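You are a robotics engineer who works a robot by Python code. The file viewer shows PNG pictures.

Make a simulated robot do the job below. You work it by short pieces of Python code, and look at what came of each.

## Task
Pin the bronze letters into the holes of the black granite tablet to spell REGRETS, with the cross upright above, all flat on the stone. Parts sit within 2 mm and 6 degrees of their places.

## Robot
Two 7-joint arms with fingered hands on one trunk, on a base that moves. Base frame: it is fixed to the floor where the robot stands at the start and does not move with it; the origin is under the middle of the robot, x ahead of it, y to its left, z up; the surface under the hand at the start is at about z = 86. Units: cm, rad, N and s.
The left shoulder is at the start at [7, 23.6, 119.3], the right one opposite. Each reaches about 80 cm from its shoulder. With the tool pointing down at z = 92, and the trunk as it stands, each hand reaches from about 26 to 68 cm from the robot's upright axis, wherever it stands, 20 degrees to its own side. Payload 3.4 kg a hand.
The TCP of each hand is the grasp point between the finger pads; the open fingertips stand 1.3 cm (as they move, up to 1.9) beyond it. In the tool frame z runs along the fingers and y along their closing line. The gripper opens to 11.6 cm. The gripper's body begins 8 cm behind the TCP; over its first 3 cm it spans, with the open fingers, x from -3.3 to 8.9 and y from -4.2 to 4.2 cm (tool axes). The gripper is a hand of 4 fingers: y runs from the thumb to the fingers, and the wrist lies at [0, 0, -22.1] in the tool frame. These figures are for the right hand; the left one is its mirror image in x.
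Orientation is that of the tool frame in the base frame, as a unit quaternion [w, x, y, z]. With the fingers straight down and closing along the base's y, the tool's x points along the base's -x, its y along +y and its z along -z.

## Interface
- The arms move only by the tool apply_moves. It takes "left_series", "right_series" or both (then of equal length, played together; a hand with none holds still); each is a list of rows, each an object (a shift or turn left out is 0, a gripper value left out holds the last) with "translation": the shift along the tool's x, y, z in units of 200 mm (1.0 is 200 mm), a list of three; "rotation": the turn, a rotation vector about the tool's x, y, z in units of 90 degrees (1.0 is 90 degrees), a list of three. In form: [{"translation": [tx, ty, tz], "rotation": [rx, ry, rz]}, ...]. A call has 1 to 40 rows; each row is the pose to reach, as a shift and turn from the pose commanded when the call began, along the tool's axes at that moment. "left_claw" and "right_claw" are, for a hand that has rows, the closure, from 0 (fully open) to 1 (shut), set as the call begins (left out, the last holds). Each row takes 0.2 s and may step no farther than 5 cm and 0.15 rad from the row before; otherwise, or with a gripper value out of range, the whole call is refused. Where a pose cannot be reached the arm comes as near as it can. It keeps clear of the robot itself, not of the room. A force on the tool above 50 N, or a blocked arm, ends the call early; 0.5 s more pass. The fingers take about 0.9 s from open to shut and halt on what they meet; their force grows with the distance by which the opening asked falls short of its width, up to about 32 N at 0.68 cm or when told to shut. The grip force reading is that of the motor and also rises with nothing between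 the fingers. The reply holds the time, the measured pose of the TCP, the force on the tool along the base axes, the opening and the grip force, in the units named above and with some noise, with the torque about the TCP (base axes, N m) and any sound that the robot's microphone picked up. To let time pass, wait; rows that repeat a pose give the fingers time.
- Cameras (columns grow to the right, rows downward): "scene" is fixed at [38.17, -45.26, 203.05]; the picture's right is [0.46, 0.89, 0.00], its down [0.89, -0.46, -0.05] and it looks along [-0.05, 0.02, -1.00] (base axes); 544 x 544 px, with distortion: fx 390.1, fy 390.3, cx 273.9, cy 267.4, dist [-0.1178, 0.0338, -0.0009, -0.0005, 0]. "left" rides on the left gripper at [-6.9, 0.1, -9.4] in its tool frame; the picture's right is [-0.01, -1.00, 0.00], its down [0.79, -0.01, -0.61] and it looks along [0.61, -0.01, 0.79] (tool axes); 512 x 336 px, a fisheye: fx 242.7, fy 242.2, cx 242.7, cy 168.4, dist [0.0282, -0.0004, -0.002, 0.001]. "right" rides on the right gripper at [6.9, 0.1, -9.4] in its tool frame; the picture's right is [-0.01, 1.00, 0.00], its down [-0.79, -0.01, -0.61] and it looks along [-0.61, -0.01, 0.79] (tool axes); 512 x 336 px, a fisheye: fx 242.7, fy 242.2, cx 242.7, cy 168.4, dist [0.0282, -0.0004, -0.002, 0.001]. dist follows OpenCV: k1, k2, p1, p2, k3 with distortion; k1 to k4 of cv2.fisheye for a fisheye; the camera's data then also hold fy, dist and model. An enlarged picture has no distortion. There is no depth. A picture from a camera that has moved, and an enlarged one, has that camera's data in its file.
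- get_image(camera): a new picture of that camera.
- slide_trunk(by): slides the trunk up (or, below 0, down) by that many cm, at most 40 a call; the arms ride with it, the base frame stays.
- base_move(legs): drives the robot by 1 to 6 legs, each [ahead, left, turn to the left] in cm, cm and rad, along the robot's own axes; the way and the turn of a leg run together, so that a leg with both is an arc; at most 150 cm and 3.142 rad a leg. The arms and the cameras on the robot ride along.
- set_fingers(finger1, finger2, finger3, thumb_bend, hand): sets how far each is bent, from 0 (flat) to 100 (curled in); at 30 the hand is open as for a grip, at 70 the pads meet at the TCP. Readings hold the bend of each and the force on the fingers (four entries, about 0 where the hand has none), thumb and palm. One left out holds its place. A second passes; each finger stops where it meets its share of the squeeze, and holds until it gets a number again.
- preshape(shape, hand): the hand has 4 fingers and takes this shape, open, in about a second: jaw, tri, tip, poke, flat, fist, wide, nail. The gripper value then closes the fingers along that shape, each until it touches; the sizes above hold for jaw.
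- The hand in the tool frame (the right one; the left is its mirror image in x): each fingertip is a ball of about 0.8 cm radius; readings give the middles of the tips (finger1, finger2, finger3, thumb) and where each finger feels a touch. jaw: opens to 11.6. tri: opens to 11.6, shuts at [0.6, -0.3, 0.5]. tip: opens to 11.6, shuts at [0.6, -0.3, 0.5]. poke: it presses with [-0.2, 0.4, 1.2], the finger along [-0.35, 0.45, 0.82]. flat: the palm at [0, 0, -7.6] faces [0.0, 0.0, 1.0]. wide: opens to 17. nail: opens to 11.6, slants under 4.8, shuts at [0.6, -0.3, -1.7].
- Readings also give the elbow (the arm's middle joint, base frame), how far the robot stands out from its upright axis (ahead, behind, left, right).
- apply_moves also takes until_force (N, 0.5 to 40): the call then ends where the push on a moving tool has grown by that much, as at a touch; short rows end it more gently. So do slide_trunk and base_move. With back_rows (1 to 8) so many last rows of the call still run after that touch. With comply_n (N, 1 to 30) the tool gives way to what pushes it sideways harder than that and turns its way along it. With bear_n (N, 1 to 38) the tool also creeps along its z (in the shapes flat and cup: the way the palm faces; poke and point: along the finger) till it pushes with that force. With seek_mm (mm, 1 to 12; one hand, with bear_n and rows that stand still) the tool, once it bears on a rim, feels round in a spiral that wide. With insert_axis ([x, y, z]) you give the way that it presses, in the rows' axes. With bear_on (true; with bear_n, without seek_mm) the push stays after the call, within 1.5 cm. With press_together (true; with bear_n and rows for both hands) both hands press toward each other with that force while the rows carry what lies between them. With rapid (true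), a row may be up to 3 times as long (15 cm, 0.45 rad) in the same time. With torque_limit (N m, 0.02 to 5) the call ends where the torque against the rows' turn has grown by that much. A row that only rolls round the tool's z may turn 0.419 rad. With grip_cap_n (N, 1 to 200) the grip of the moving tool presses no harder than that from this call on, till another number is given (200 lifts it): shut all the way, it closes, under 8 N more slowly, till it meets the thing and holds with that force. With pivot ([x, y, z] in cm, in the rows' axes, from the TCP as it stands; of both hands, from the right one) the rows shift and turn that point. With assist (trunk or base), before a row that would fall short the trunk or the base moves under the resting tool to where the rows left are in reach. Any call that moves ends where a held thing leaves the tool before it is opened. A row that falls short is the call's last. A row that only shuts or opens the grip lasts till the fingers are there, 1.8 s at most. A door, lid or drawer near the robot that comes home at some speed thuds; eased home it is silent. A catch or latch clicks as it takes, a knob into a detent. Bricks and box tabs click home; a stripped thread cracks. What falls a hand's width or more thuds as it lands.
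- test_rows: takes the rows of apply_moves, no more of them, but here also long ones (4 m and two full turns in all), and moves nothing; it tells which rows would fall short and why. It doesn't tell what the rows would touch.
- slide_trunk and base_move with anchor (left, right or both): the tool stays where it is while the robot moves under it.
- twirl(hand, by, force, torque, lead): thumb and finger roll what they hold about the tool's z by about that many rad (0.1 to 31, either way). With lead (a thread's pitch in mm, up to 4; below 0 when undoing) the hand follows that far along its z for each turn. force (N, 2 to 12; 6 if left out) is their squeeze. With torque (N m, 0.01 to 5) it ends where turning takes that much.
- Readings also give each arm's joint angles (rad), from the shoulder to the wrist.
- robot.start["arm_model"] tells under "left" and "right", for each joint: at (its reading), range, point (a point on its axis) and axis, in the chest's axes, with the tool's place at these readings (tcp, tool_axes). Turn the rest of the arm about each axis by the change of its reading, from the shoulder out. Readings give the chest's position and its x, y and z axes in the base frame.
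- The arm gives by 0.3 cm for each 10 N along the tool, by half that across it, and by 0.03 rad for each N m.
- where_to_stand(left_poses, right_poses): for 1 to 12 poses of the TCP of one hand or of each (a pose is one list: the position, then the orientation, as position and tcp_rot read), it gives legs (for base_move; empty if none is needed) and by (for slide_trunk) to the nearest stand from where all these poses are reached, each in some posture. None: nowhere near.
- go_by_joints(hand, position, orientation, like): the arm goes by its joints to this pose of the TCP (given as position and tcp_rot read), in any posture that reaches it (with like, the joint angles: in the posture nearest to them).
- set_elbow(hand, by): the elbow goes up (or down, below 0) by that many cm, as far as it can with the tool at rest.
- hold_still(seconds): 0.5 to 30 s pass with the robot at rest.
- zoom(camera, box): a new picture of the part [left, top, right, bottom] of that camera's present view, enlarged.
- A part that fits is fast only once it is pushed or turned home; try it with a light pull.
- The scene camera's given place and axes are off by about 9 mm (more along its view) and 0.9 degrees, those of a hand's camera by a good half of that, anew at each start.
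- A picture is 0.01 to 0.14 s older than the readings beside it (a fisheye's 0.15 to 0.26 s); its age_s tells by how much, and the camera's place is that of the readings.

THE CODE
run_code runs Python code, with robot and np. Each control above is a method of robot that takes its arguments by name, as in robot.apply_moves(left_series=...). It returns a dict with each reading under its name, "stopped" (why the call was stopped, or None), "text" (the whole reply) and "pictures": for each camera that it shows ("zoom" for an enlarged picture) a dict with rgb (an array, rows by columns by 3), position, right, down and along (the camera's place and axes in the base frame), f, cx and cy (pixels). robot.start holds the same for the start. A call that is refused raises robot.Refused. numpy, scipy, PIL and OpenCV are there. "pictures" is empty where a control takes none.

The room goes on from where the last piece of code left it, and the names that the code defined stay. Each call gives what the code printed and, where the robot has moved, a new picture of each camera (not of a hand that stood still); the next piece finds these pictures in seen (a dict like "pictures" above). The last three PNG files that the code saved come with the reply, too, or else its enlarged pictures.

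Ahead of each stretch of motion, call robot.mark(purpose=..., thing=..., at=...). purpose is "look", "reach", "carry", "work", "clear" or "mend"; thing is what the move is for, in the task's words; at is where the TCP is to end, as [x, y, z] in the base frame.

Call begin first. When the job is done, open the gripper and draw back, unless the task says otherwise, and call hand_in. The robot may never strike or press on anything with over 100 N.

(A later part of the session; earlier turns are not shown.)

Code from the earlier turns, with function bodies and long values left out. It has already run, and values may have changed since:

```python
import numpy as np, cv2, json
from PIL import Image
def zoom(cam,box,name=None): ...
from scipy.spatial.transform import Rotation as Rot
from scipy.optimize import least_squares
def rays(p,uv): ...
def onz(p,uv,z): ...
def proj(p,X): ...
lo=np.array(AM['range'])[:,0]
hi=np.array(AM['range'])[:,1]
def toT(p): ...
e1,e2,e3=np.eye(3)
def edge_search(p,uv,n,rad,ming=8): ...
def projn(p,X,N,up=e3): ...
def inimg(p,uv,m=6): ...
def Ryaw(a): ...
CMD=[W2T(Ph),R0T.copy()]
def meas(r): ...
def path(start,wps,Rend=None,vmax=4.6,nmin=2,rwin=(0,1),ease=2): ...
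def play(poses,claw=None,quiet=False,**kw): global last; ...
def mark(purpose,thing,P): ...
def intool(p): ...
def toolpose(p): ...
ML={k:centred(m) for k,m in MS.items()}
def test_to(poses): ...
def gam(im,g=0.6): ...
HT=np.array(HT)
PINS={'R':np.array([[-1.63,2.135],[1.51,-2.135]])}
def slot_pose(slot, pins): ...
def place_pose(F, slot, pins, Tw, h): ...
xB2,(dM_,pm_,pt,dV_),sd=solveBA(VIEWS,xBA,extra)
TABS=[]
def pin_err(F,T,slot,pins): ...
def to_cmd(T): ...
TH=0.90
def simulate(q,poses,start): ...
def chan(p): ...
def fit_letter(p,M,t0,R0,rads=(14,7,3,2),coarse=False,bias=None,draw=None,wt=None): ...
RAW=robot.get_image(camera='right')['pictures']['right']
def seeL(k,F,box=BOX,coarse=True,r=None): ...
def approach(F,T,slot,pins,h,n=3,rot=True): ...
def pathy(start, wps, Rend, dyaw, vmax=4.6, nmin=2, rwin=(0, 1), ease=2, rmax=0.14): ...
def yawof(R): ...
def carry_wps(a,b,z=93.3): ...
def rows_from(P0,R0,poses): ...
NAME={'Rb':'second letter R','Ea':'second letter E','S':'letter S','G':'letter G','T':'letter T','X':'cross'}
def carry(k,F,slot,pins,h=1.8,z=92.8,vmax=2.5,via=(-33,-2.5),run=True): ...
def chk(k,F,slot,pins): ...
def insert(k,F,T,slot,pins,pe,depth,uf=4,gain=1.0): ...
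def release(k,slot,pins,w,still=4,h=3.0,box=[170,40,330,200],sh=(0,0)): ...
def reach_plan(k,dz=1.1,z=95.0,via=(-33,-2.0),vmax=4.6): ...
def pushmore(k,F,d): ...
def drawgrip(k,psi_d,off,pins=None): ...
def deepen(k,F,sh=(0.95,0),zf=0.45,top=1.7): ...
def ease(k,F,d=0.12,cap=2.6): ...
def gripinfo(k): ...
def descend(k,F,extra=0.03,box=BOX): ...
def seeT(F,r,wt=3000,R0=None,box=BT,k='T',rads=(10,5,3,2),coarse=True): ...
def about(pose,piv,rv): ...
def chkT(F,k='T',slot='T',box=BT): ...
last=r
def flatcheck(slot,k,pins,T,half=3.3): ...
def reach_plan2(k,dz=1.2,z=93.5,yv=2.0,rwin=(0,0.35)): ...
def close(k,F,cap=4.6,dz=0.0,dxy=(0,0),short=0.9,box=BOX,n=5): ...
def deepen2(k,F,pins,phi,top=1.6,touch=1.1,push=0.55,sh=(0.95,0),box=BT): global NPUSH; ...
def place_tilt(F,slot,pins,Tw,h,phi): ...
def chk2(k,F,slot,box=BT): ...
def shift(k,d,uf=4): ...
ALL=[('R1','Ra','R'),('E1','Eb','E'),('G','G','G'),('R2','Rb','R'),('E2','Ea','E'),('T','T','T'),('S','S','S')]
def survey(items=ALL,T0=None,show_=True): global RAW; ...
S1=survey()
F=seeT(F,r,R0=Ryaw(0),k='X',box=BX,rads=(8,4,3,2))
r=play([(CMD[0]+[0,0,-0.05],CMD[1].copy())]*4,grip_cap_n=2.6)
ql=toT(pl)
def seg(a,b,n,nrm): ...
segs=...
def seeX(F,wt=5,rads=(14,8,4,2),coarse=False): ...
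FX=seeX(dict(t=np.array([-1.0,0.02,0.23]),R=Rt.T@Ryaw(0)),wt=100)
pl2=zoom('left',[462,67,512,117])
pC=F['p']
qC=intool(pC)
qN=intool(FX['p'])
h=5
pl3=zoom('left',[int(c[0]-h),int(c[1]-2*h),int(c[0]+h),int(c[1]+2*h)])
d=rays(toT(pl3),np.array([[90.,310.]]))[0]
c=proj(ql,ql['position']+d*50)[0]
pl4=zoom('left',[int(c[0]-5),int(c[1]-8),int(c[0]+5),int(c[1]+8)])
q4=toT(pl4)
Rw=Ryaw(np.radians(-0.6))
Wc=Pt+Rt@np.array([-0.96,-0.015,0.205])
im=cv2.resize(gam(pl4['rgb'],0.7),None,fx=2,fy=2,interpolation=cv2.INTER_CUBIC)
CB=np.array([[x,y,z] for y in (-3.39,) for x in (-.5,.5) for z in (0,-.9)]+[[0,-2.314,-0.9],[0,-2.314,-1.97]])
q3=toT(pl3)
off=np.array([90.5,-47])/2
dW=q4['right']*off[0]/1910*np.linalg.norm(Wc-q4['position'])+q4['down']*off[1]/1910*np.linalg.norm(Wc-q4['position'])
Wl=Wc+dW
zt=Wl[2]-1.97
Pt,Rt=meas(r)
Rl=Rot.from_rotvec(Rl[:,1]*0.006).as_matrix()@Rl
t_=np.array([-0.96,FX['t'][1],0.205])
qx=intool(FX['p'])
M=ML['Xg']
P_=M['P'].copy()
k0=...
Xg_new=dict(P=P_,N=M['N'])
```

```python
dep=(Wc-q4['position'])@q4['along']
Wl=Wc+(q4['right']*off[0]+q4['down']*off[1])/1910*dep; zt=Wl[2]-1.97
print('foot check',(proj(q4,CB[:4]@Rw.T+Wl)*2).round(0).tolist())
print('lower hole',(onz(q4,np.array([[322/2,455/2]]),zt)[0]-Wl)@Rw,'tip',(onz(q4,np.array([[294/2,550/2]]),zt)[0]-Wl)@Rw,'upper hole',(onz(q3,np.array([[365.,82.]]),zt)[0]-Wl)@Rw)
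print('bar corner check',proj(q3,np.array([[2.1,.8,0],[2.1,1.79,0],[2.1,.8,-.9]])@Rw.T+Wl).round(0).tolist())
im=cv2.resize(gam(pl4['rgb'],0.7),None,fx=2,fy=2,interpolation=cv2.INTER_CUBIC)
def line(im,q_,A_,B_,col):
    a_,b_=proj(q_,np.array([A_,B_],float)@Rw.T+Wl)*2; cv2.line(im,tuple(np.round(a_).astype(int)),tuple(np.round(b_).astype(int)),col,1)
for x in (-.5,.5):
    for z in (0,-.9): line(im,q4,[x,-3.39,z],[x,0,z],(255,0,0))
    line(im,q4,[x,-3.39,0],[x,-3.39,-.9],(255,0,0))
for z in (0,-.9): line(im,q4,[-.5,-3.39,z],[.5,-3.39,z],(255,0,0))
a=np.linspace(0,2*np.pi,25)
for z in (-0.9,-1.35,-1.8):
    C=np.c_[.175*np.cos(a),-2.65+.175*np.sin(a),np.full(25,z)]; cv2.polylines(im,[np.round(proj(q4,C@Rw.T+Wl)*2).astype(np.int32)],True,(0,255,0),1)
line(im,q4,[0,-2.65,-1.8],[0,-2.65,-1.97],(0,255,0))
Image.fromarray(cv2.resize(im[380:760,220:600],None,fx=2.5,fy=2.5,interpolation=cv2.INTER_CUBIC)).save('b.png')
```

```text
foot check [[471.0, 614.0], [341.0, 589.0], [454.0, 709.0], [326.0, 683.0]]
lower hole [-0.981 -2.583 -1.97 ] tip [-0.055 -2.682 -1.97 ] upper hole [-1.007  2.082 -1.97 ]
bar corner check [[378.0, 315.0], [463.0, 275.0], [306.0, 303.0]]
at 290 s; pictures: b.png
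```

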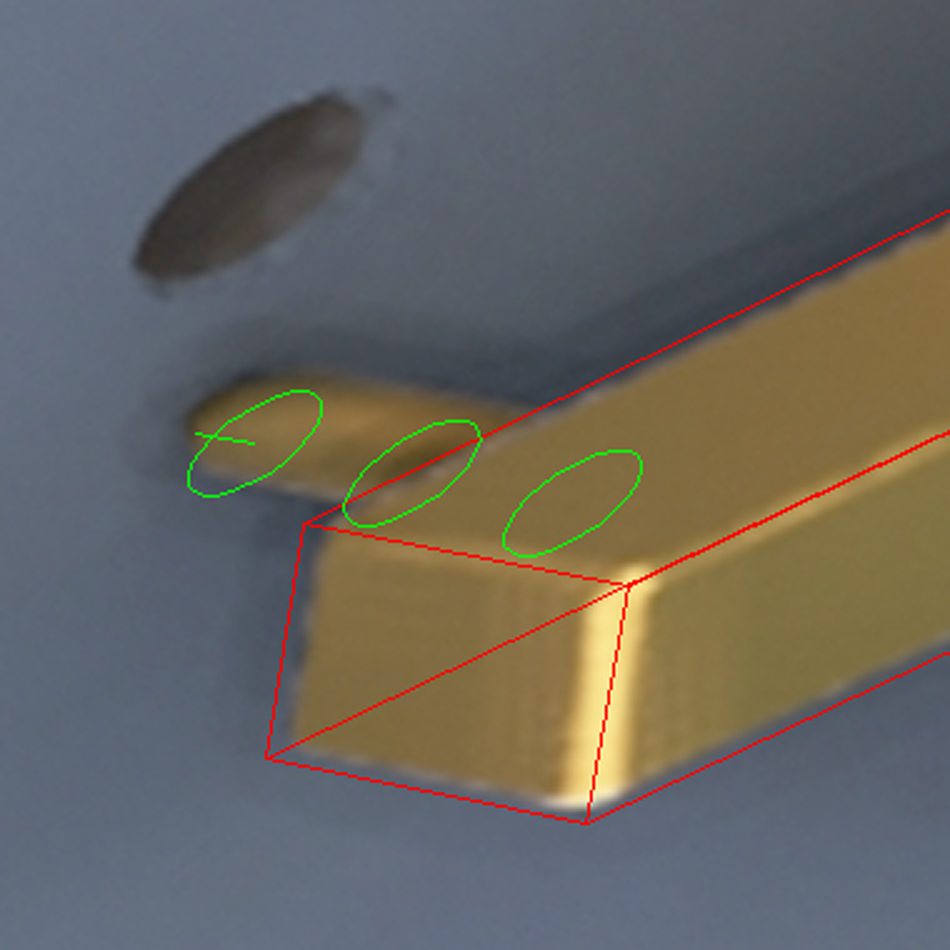

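```python
PINS['X']=np.array([[0,-2.58],[0,2.048]]); ML['Xg']=Xg_new
FX=seeX(dict(t=t_,R=Rl),wt=5)
# reference: poses of the placed letters in the tablet frame, tied to hole 14 seen in the same view
Pt1,Rt1,obs1,_=TABS[-1]; i_,q1,uv1=obs1[0][:3]
PtS,RtS=None,None
W0,WR0,F0_=S1['G']; RtS=WR0@F0_['R'].T; PtS=W0-RtS@F0_['t']
dW_=RtS@rays(q1,uv1)[0]; o_=PtS+RtS@q1['position']; zT=np.mean([S1[s_][0][2] for s_ in ('R1','E1','G','R2','E2','T')])-TH
H14=o_+dW_*(zT-o_[2])/dW_[2]; org=H14-HT[14]*(1+pt[4]); print('tablet origin from hole 14',org)
REF={}
for slot,k,pn in ALL[:6]:
    W,WR,_=S1[slot]; REF[slot]=(k,np.r_[(W-org)[:2],TH],Ryaw(yawof(WR))); print(slot,(REF[slot][1]-slot_pose(slot,PINS[pn])[0]).round(2))
TWC=(np.array([-1.1,-1.55,87.8]),np.eye(3))
Pp,Rp=place_pose(FX,'X',PINS['X'],TWC,2.0)
a=CMD[0].copy(); z=92.7
wps=[a+[0,0,1.7],np.r_[a[:2]+[1.5,0.25],z],np.r_[a[:2]+[6,1],z],np.r_[Pp[:2]+[-7,-0.5],z],np.r_[Pp[:2]+[-1.3,0],z],Pp]
ps=path(CMD,wps,Rp,vmax=2.9,ease=3,rwin=(0.1,0.9)); ps+=[ps[-1]]*2; test_to(ps)
Q=simulate(last['right_joint angles'],ps,CMD); print(len(ps),Pp,np.degrees(Rot.from_matrix(Rp@CMD[1].T).as_rotvec()),np.minimum(Q[:,:7]-lo,hi-Q[:,:7]).min(0))
```

```text
fit 118 0.11 1.0 t [-0.96  -0.016  0.206] world [-50.519  -3.514  89.755] normal(world) [ 0.01  -0.001  1.   ] yaw -0.85
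[[ 1.199  2.897 -0.359]
 [ 1.123 -0.915 -0.322]
 [-0.996 -0.965 -0.432]
 [-1.122  2.824 -0.251]]
tablet origin from hole 14 [-1.154 -1.552 87.793]
R1 [ 0.02 -0.02  0.  ]
E1 [0.01 0.06 0.  ]
G [-0.02  0.01  0.  ]
R2 [0.04 0.06 0.  ]
E2 [-0.06 -0.    0.  ]
T [-0.11  0.06  0.  ]
every row is in reach
24 [-1.108  5.596 90.904] [-0.124 -0.555  0.819] [1.621 0.335 0.951 0.442 0.957 0.292 1.384]
at 290 s; pictures: scene, a.png
```

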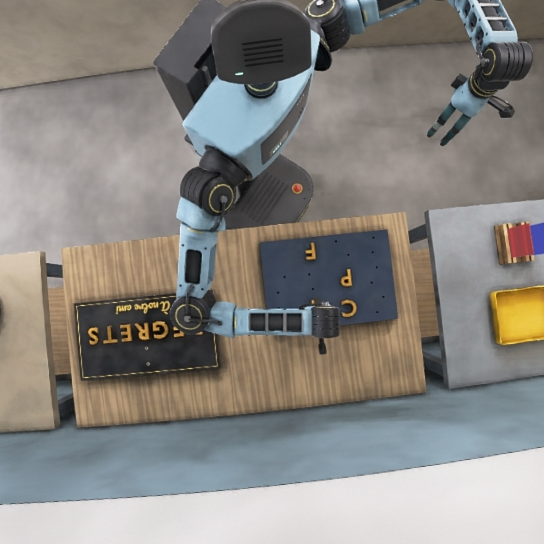

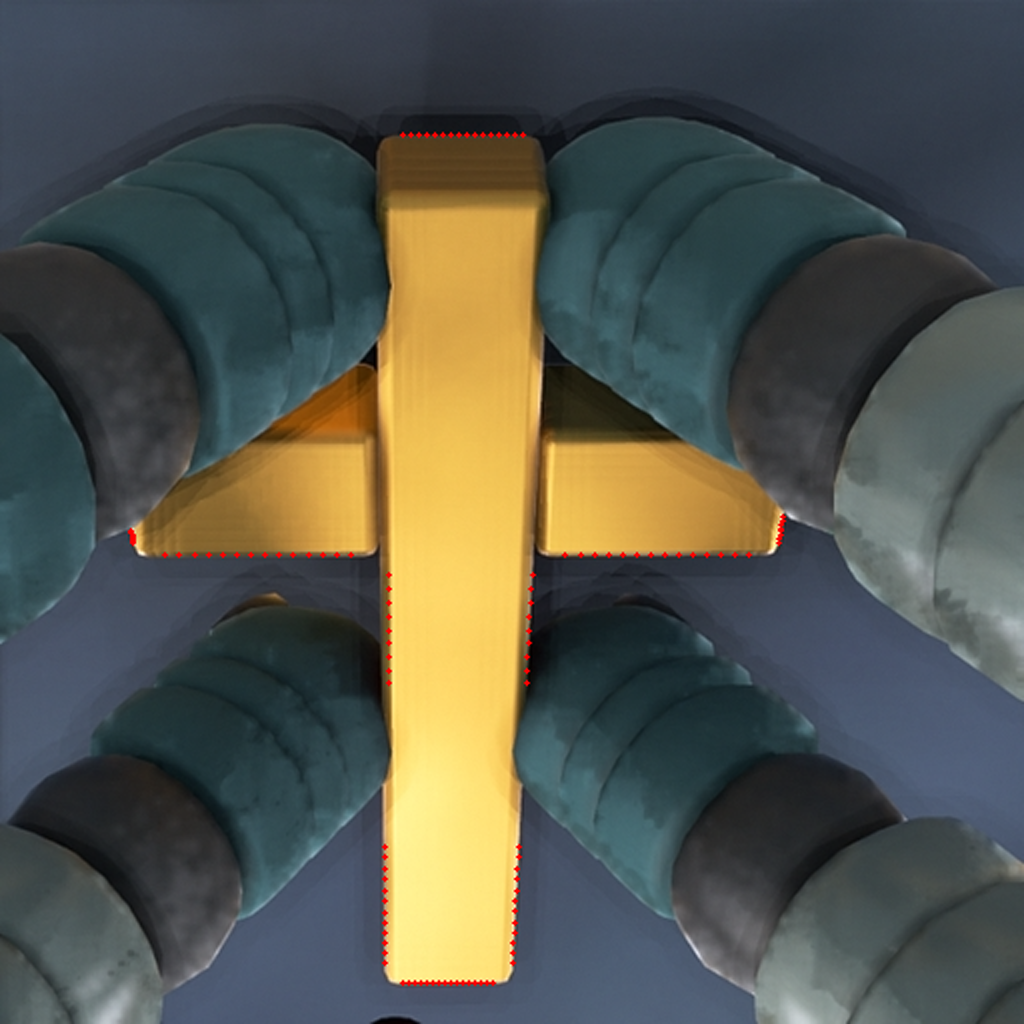

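```python
keep=np.ones(len(Xg_new['P']),bool); keep[24:42]=False
Pe,Ne=zip(seg([.5,3.25,-.25],[.5,3.25,-.75],8,[1,0,0]),seg([-.5,3.25,-.25],[-.5,3.25,-.75],8,[-1,0,0]))
ML['Xg']=dict(P=Xg_new['P'][keep],N=Xg_new['N'][keep])
FX=seeX(FX,wt=5)
Pp,Rp=place_pose(FX,'X',PINS['X'],TWC,2.0)
wps=[a+[0,0,1.7],np.r_[a[:2]+[1.5,0.25],z],np.r_[a[:2]+[6,1],z],np.r_[Pp[:2]+[-7,-0.5],z],np.r_[Pp[:2]+[-1.3,0],z],Pp]
ps=path(CMD,wps,Rp,vmax=2.9,ease=3,rwin=(0.1,0.9)); ps+=[ps[-1]]*2
mark('carry',NAME['X'],Pp); r=play(ps,grip_cap_n=6)
FX=seeX(FX,wt=5)
```

```text
fit 100 0.11 1.0 t [-0.96  -0.016  0.206] world [-50.518  -3.514  89.755] normal(world) [ 0.011 -0.001  1.   ] yaw -0.86
[[ 1.197  2.897 -0.358]
 [ 1.122 -0.914 -0.32 ]
 [-0.996 -0.965 -0.433]
 [-1.123  2.824 -0.252]]
t 295.6 stopped None | pos [-1.26   5.667 90.85 ] cmd [-1.109  5.596 90.904] roterr [-0.002  0.002 -0.004]
  F [-0.093 -0.036 -0.3  ] M [ 0.015  0.017 -0.03 ] w 0.77 gf 6.2 ff [5.0, 5.2, 5.0, 0.0, 5.0, 0.1]
  tips [[1.82, 1.15, 0.43], [-1.84, 1.0, 0.43], [-1.91, -1.05, 0.53], [1.88, -1.12, 0.34]] bend [68.0, 68.0, 68.0, 67.0] q [0.799, 2.161, -1.614, 1.426, -0.984, 0.995, -1.621] elbow z 128.52 chest z 119.59
  >> right_touch: [[1.86, 0.49, 0.41], [-1.72, 0.5, 0.35], [-1.93, -0.55, 0.47], [1.75, -0.41, 0.46]]
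  >> right joints allow a turn about the tool's z of: [5.76, -1.396]
   fit 82 0.29 1.0 t [-0.959 -0.02   0.189] world [-1.301  4.767 90.723] normal(world) [0.008 0.033 0.999] yaw -0.73
[[ 1.138  2.811 -0.245]
 [ 1.064 -0.85  -0.345]
 [-0.982 -0.959 -0.484]
 [-1.134  2.822 -0.194]]
at 296 s; pictures: scene, right, a.png
```

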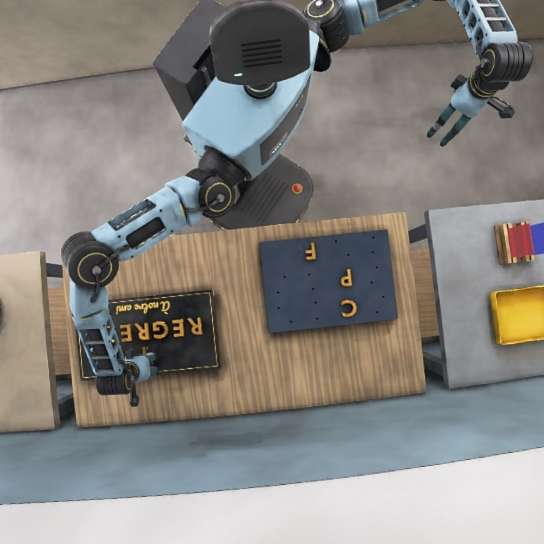

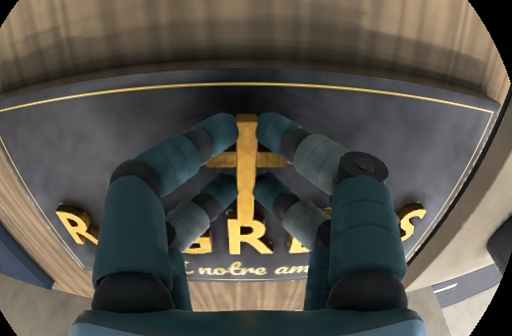

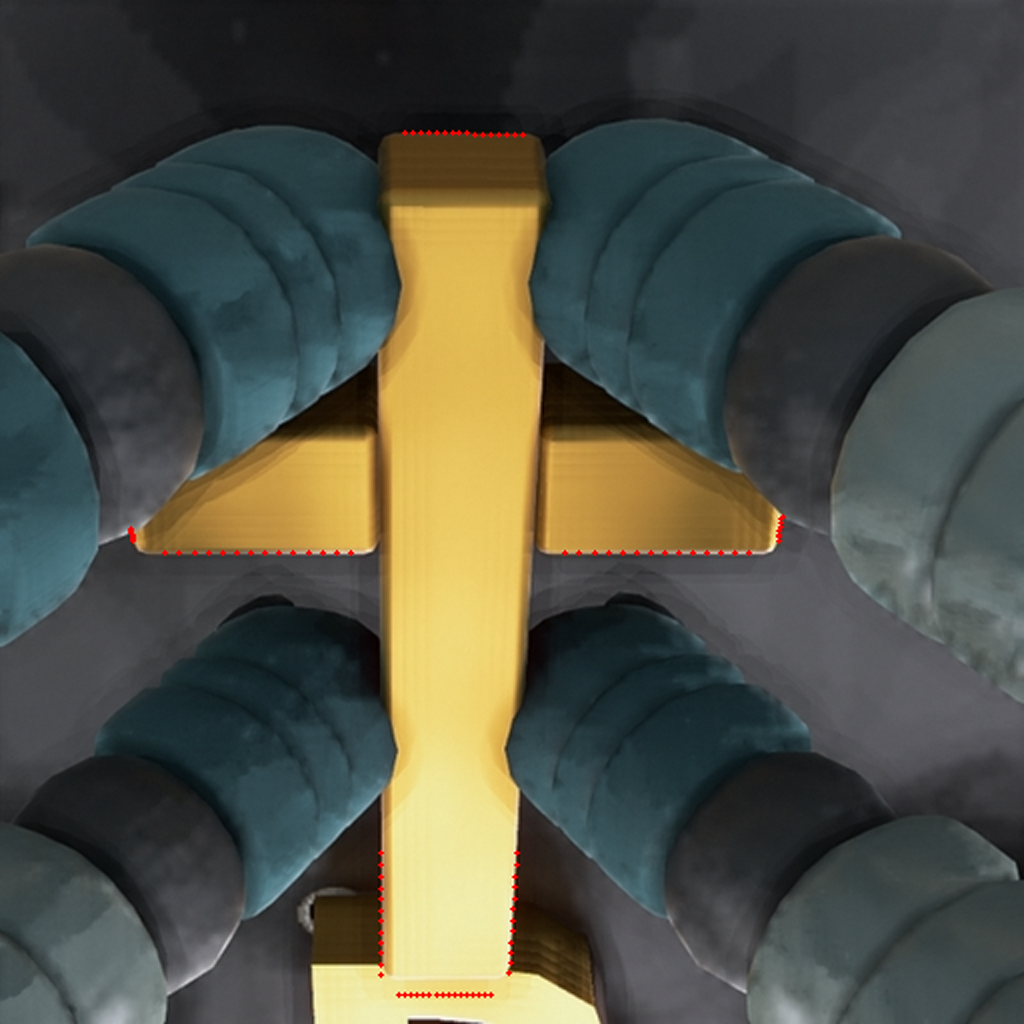

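```python
FX0=dict(t=np.array([-0.96,-0.016,0.245]),R=Rl)
keep2=keep.copy(); keep2[42:58]=False
ML['Xg']=dict(P=Xg_new['P'][keep2],N=Xg_new['N'][keep2])
FX=seeX(FX0,wt=3000,rads=(5,3,2))
REF['S']=('S',)+slot_pose('S',PINS['S'])
def tablet_by_letters(slots=('R1','G','R2','E2','S'),T0=None,save='b.png'):
    global RAW
    RAW=robot.get_image(camera='right')['pictures']['right']; Pt,Rt=toolpose(RAW); q0=intool(RAW); up0=Rt.T@e3
    T=(Rt.T@(np.array([-1.15,-1.55,87.79])-Pt),Rt.T) if T0 is None else T0
    views=[]
    for s_ in slots:
        k,tl_,Rl_=REF[s_]; P_=ML[k]['P']@Rl_.T+tl_; N_=ML[k]['N']@Rl_.T
        uv=proj(q0,P_@T[1].T+T[0]); c=(uv.min(0)+uv.max(0))/2; h=max(30,(uv.max(0)-uv.min(0)).max()/2+8); c=np.clip(c,h,[512-h,336-h])
        p=zoom('right',[int(c[0]-h),int(c[1]-h),int(c[0]-h)+int(2*h),int(c[1]-h)+int(2*h)]); q_=intool(p); chan(q_); views.append((s_,q_,P_,N_))
    for rad in (22,14,8,5,3,3):
        obs=[]
        for s_,q_,P_,N_ in views:
            uv,nn=projn(q_,P_@T[1].T+T[0],N_@T[1].T,T[1][:,2]); E,ok=edge_search(q_,uv,nn,rad,ming=5); ok&=inimg(q_,uv)
            ins=np.clip(np.round(E-4*nn).astype(int),0,511); px=q_['rgb'][ins[:,1],ins[:,0]].astype(int); ok&=(px[:,0]>190)
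            out_=np.clip(np.round(E+5*nn).astype(int),0,511); po=q_['rgb'][out_[:,1],out_[:,0]].astype(int); ok&=~(po[:,1]>po[:,0]+4)
            obs.append((q_,P_[ok],E[ok],nn[ok]))
        def f(a):
            R_=Rot.from_rotvec(a[3:]).as_matrix()@T[1]
            return np.r_[np.concatenate([((proj(q_,P_@R_.T+T[0]+a[:3])-E)*nn).sum(1) for q_,P_,E,nn in obs if len(E)]),np.cross(R_[:,2],up0)/0.0015]
        s=least_squares(f,np.zeros(6),loss='cauchy',f_scale=max(1.5,rad/4),x_scale=[.1,.1,.1,.003,.003,.003])
        T=(T[0]+s.x[:3],Rot.from_rotvec(s.x[3:]).as_matrix()@T[1])
    print('tablet',[len(o[2]) for o in obs],'rms',(np.median(np.abs(s.fun[:-3]))*1.48).round(2),'world',Pt+Rt@T[0],np.degrees(Rot.from_matrix(Rt@T[1]).as_rotvec()))
    ims=[]
    for s_,q_,P_,N_ in views:
        im=q_['rgb'].copy()
        for u_ in proj(q_,P_@T[1].T+T[0]): cv2.circle(im,(int(round(u_[0])),int(round(u_[1]))),1,(255,0,0),-1)
        ims.append(im)
    while len(ims)%3: ims.append(np.zeros_like(ims[0]))
    if save: Image.fromarray(np.vstack([np.hstack(ims[i:i+3]) for i in range(0,len(ims),3)])).save(save)
    return T
T=tablet_by_letters(); pe=pin_err(FX,T,'X',PINS['X'])
```

```text
fit 82 0.16 0.93 t [-0.936 -0.032  0.182] world [-1.313  4.79  90.73 ] normal(world) [-0.003  0.004  1.   ] yaw -0.38
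[[ 1.164  2.773 -0.346]
 [ 1.067 -0.889 -0.339]
 [-0.981 -0.989 -0.452]
 [-1.107  2.8   -0.271]]
tablet [187, 67, 135, 0, 31] rms 0.55 world [-1.303 -1.594 87.935] [-0.068 -0.072 -0.128]
   pin tips rel. holes (x,y,height) [[-0.014, 0.189, 0.841], [0.0, 0.189, 0.827]] letter tilt/yaw deg [-0.179 -0.116 -0.251]
at 296 s; pictures: a.png, b.png
```

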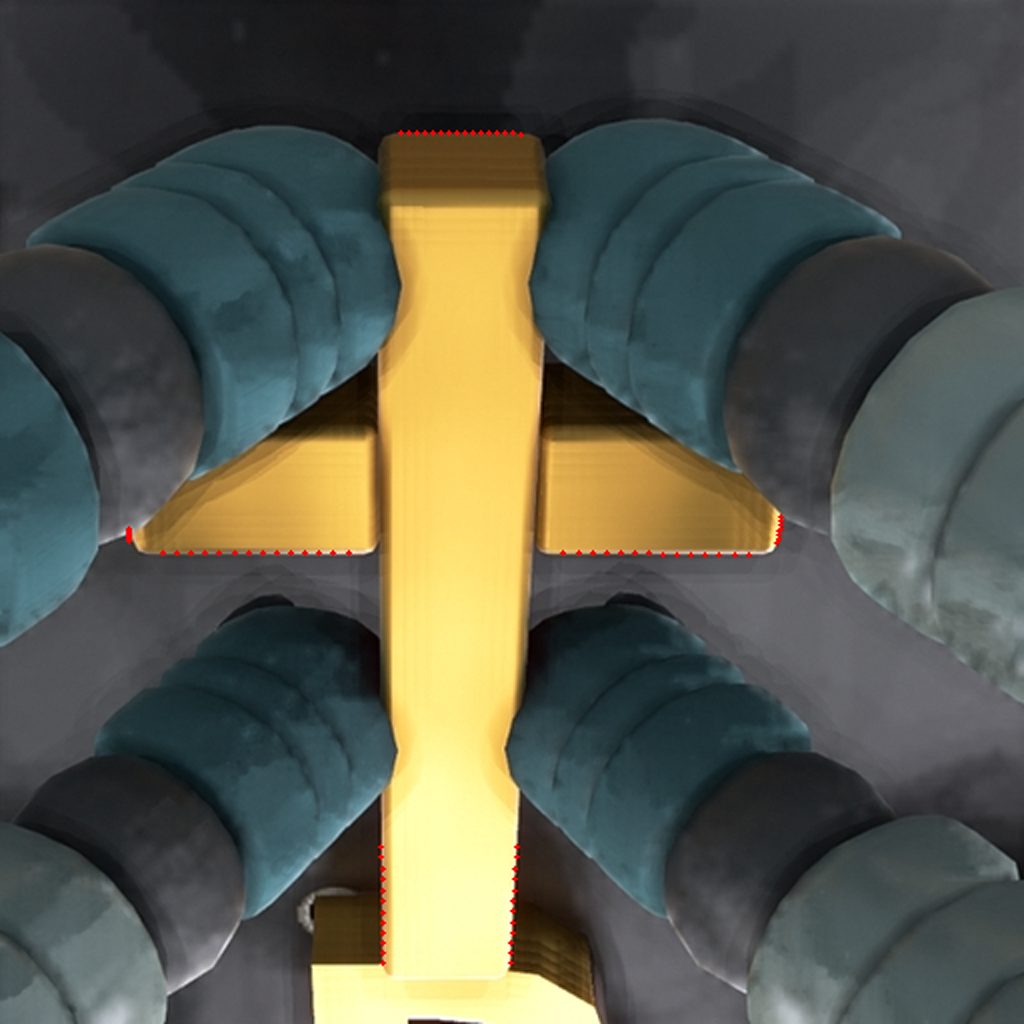

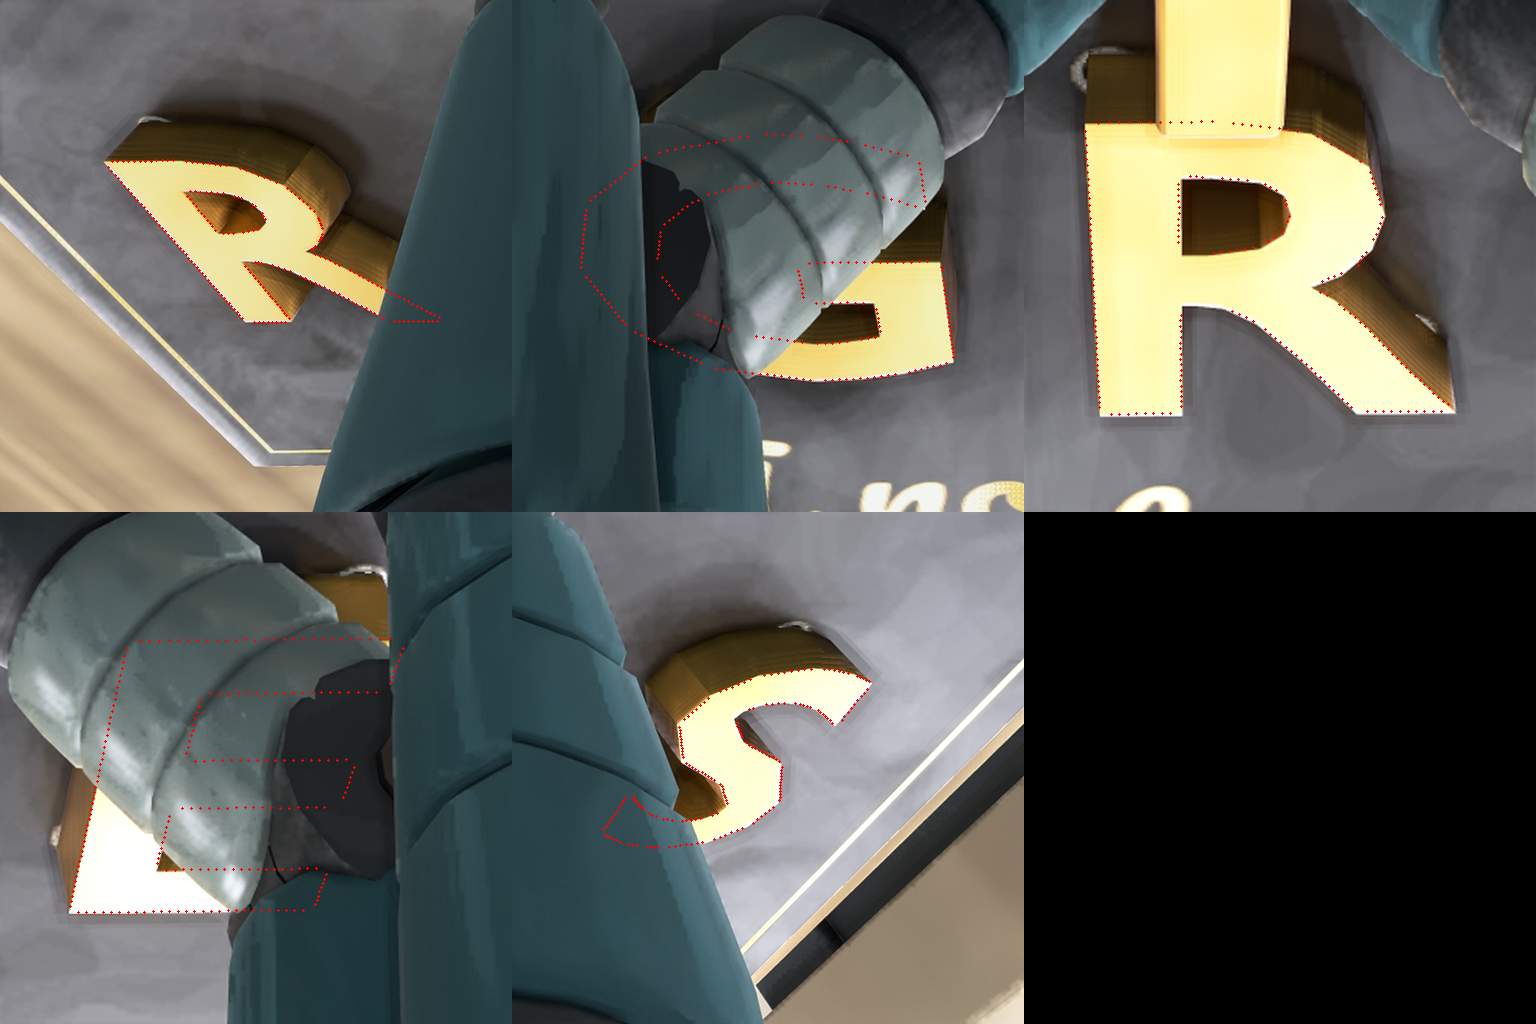

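```python
FX=dict(t=np.array([-0.955,-0.025,0.24]),R=FX['R'])
T_prev=to_cmd(T)
r=shift('X',[0,-0.11,-0.58])
FXm=seeX(FX,wt=3000,rads=(5,3,2))
T=tablet_by_letters(T0=(CMD[1].T@(T_prev[0]-CMD[0]),CMD[1].T@T_prev[1])); pe=pin_err(FX,T,'X',PINS['X'])
```

```text
t 296.7 stopped None | pos [-1.132  5.502 90.29 ] cmd [-1.109  5.486 90.324] roterr [-0.004 -0.001 -0.006]
  F [-0.274  0.43  -1.1  ] M [ 0.024 -0.034  0.02 ] w 0.77 gf 6.0 ff [5.0, 5.2, 5.1, 0.1, 5.2, 0.0]
  tips [[1.82, 1.15, 0.43], [-1.84, 1.0, 0.43], [-1.91, -1.05, 0.53], [1.88, -1.12, 0.34]] bend [68.0, 68.0, 68.0, 67.0] q [0.803, 2.155, -1.632, 1.428, -0.983, 0.979, -1.623] elbow z 128.35 chest z 119.59
  >> right_touch: [[1.98, 0.5, 0.42], [-1.78, 0.5, 0.4], [-1.85, -0.56, 0.46], [1.85, -0.55, 0.39]]
  >> right joints allow a turn about the tool's z of: [5.76, -1.396]
   fit 82 0.16 0.93 t [-0.934 -0.033  0.177] world [-1.132  4.551 90.137] normal(world) [-0.002  0.003  1.   ] yaw -0.27
[[ 1.166  2.77  -0.351]
 [ 1.068 -0.892 -0.344]
 [-0.98  -0.991 -0.457]
 [-1.105  2.798 -0.275]]
tablet [193, 79, 136, 2, 34] rms 0.56 world [-1.067 -1.658 87.801] [-0.066  0.073 -0.218]
   pin tips rel. holes (x,y,height) [[-0.065, -0.005, 0.316], [-0.065, -0.005, 0.306]] letter tilt/yaw deg [-0.125 -0.191 -0.078]
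at 297 s; pictures: scene, right, a.png, b.png
```

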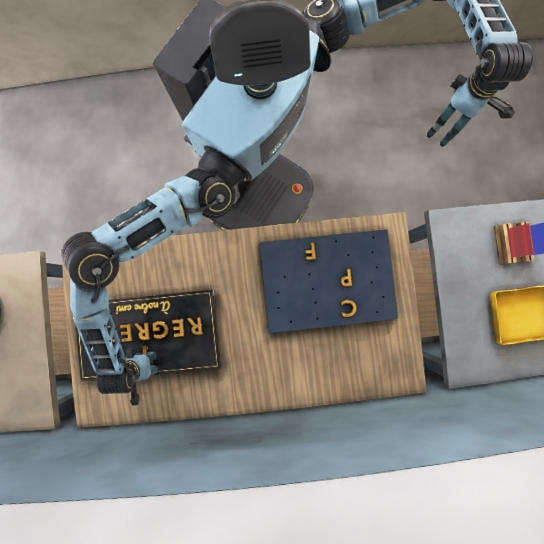

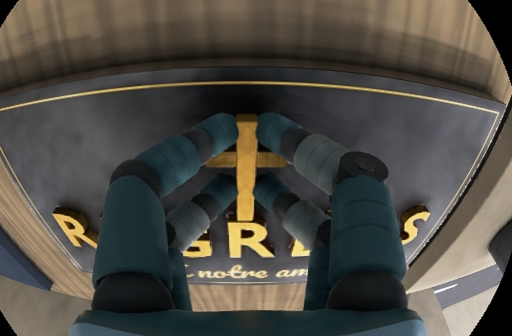

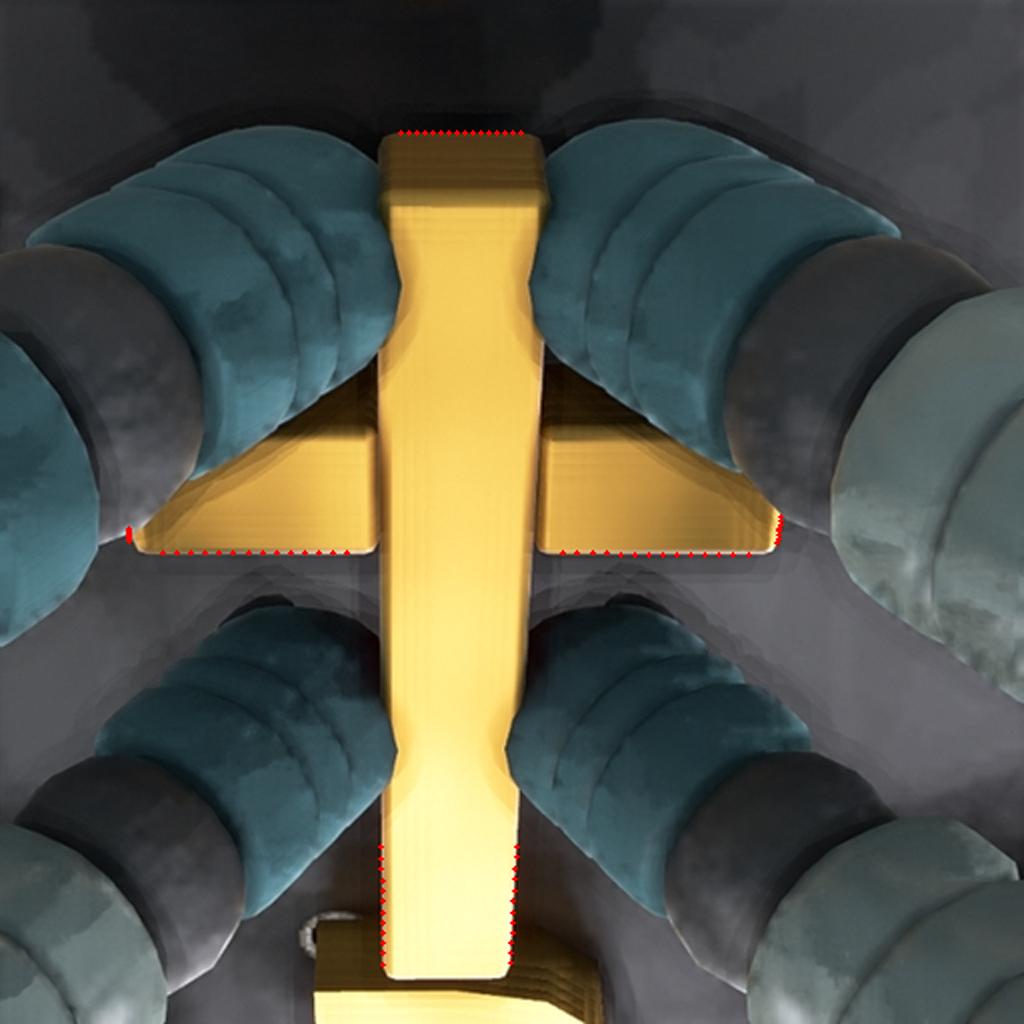

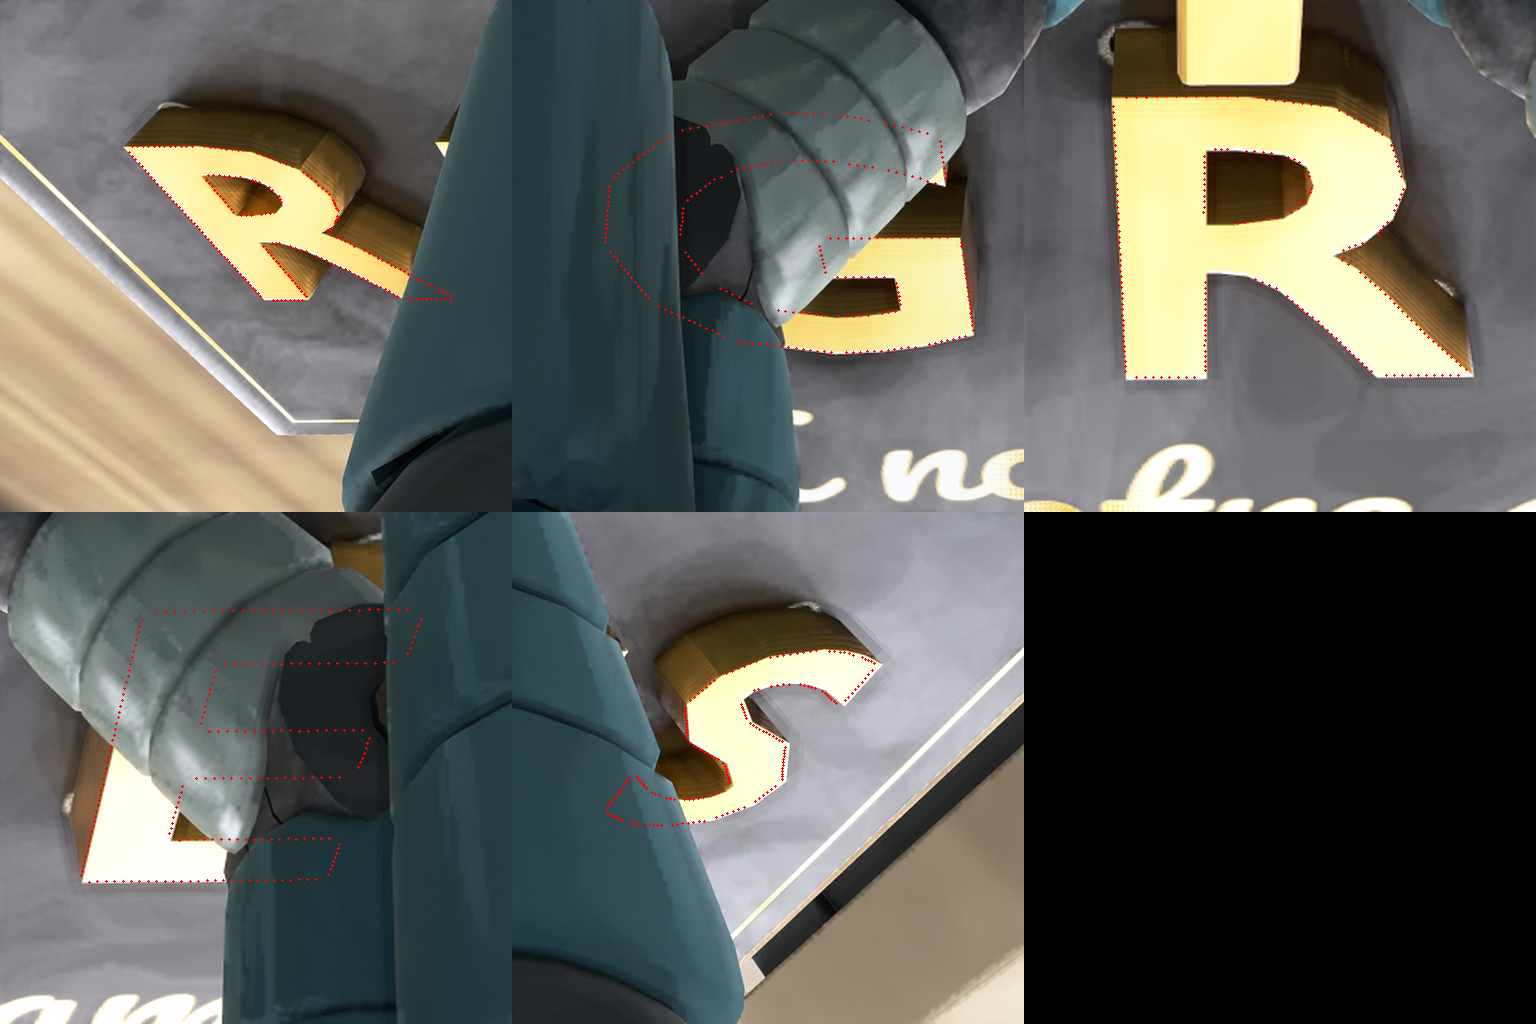

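```python
T_prev=to_cmd(T)
c0,R_=CMD[0].copy(),CMD[1].copy(); d=np.array([0.05,0.01,-0.92])
ps=[(c0+d*a,R_) for a in ([1,1,.15],[1,1,.33],[1,1,.52],[1,1,.72],[1,1,.9],[1,1,1],[1,1,1],[1,1,1])]
mark('carry',NAME['X'],ps[-1][0]); r=play(ps,until_force=4)
FXm=seeX(FX,wt=3000,rads=(8,5,3,2))
T=tablet_by_letters(T0=(CMD[1].T@(T_prev[0]-CMD[0]),CMD[1].T@T_prev[1])); pe=pin_err(FX,T,'X',PINS['X']); pe=pin_err(FXm,T,'X',PINS['X'])
```

```text
t 298.5 stopped None | pos [-1.134  5.48  89.49 ] cmd [-1.059  5.496 89.404] roterr [-0.002  0.002 -0.004]
  F [0.304 2.262 0.3  ] M [ 0.042 -0.026 -0.05 ] w 0.77 gf 5.7 ff [5.2, 5.3, 5.6, 0.0, 5.4, 0.0]
  tips [[1.82, 1.15, 0.43], [-1.84, 1.0, 0.43], [-1.91, -1.05, 0.53], [1.88, -1.12, 0.34]] bend [68.0, 68.0, 68.0, 67.0] q [0.836, 2.142, -1.662, 1.421, -1.002, 0.97, -1.618] elbow z 127.47 chest z 119.48
  >> right_touch: [[1.91, 0.5, 0.43], [-1.87, 0.48, 0.44], [-1.82, -0.61, 0.52], [1.84, -0.49, 0.49]]
  >> right joints allow a turn about the tool's z of: [5.76, -1.396]
   fit 61 0.28 0.98 t [-0.948 -0.024  0.217] world [-1.147  4.614 89.086] normal(world) [-0.005  0.001  1.   ] yaw -0.52
[[ 1.151  2.787 -0.311]
 [ 1.06  -0.875 -0.304]
 [-0.988 -0.978 -0.417]
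 [-1.12   2.81  -0.235]]
tablet [196, 94, 100, 3, 46] rms 0.51 world [-1.161 -1.6   87.737] [-0.011 -0.064 -0.342]
   pin tips rel. holes (x,y,height) [[-0.007, 0.02, -0.641], [-0.006, 0.02, -0.643]] letter tilt/yaw deg [-0.027 -0.196 -0.09 ]
   pin tips rel. holes (x,y,height) [[-0.01, 0.027, -0.618], [-0.002, 0.027, -0.62]] letter tilt/yaw deg [-0.027 -0.195 -0.176]
at 299 s; pictures: scene, right, a.png, b.png
```

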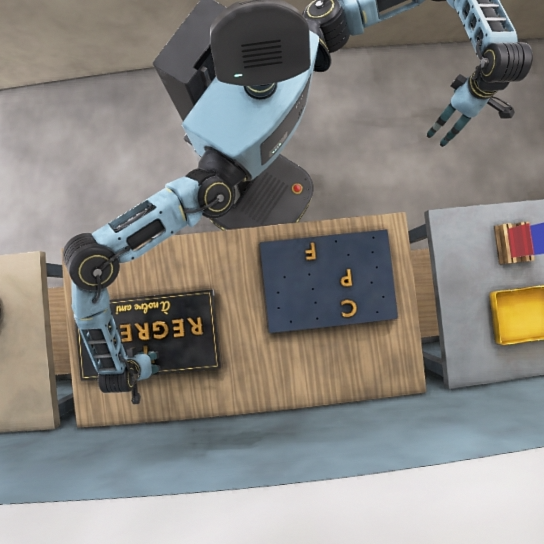

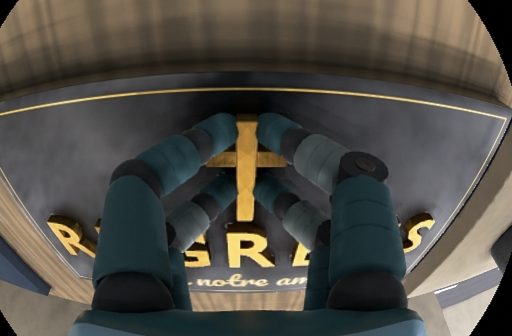

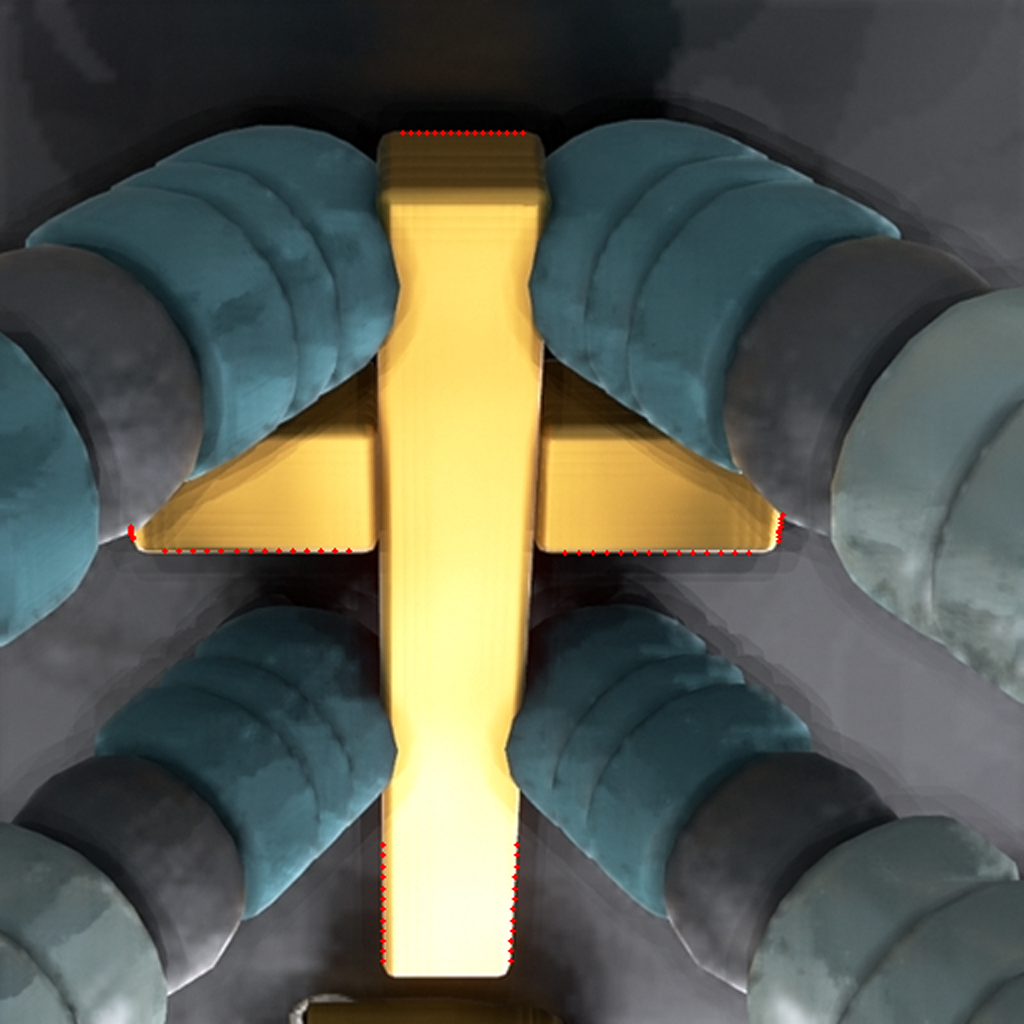

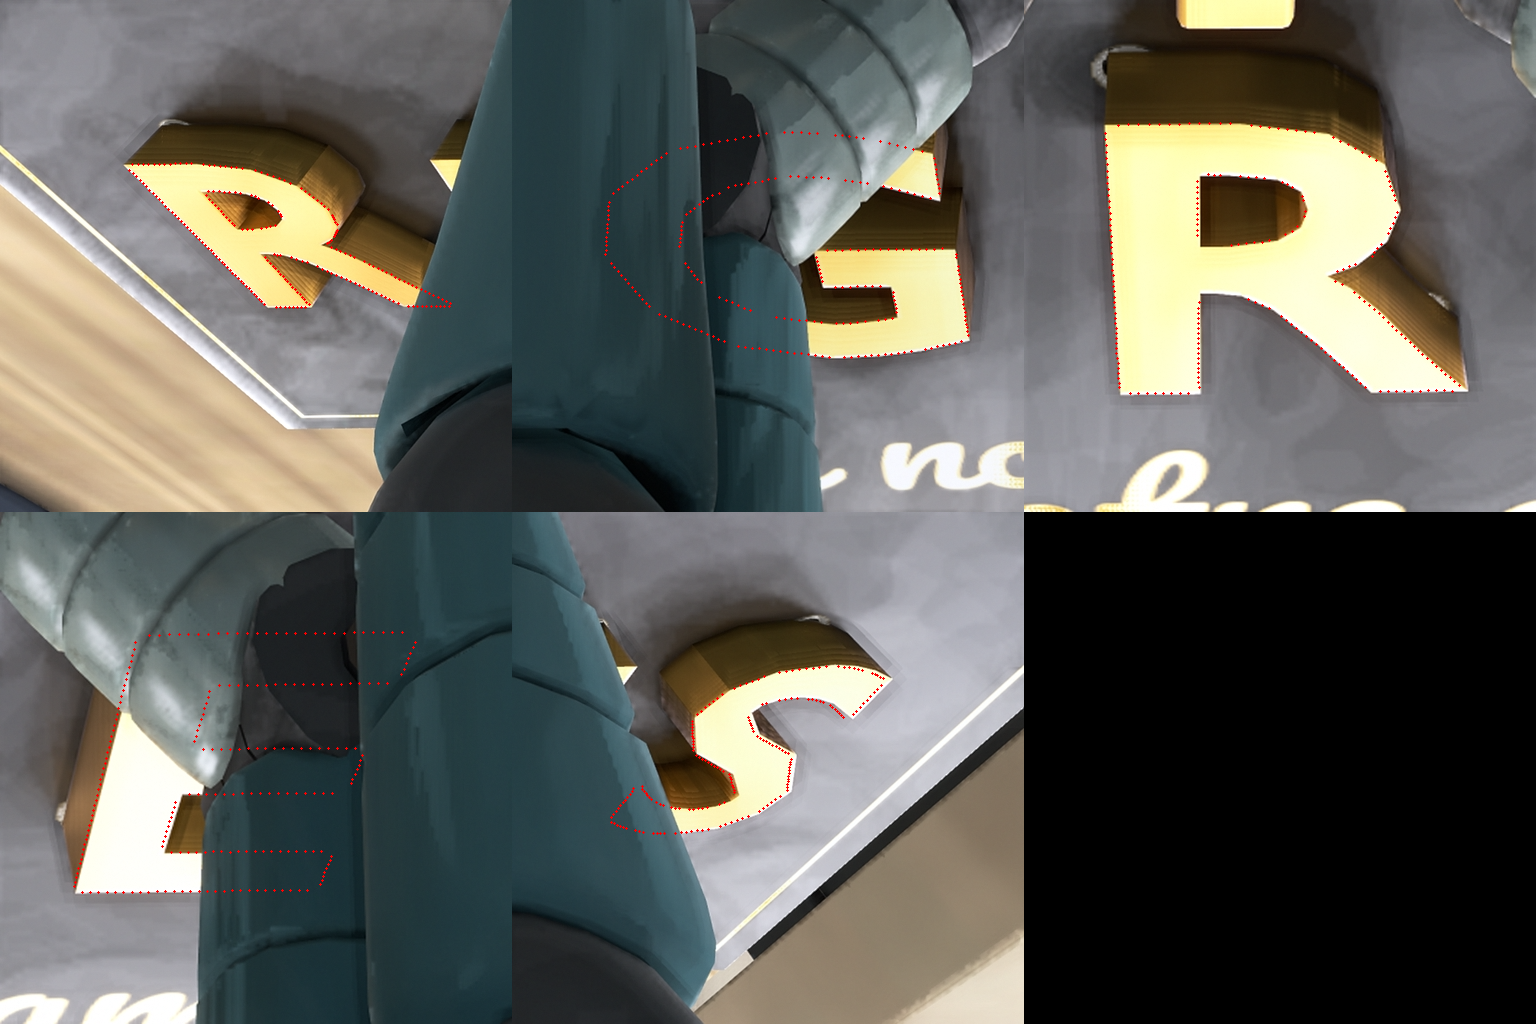

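```python
c0,R_=CMD[0].copy(),CMD[1].copy()
ps=[(c0+np.array([0,0.03,d]),R_) for d in (0,0,0.15,0.6,1.6,3.0,4.2,4.8,4.8,4.8)]
mark('clear',NAME['X'],ps[-1][0]); r=play(ps,claw=0.0)
T=tablet_by_letters(slots=('R1','E1','G','R2','E2','T','S'))
tl_,Rl=slot_pose('X',PINS['X'])
p=zoom('right',[190,60,310,180]); ML['Xg']=dict(P=Xg_new['P'][keep],N=Xg_new['N'][keep])
Fp=fit_letter(p,ML['Xg'],T[0]+T[1]@tl_,T[1]@Rl,rads=(10,6,3,2),draw=True,wt=60,bias=0.0); print(Fp['n'],Fp['rms'],Fp['good']); pe=pin_err(Fp,T,'X',PINS['X'])
Image.fromarray(Fp['im']).save('a.png')
```

```text
t 301.7 stopped None | pos [-1.179  5.57  94.25 ] cmd [-1.059  5.526 94.204] roterr [-0.006  0.001 -0.006]
  F [ 0.231 -0.875 -0.6  ] M [-0.009 -0.004  0.04 ] w 11.6 gf 0.1 ff [0.1, 0.1, 0.0, 0.0, 0.0, 0.0]
  tips [[1.91, 6.58, 0.51], [-1.92, 6.56, 0.47], [-1.91, -6.6, 0.52], [1.78, -6.58, 0.57]] bend [30.0, 30.0, 30.0, 30.0] q [0.801, 2.225, -1.545, 1.449, -0.998, 1.079, -1.616] elbow z 129.75 chest z 119.47
  >> right joints allow a turn about the tool's z of: [5.76, -1.396]
tablet [2, 25, 240, 193, 133, 4, 0] rms 0.4 world [-1.152 -1.519 87.887] [ 0.019 -0.005 -0.137]
84 0.1033953894173395 1.0
   pin tips rel. holes (x,y,height) [[-0.02, -0.037, -1.159], [-0.02, -0.037, -1.138]] letter tilt/yaw deg [ 0.258  0.423 -0.075]
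at 302 s; pictures: scene, right, b.png, a.png
```

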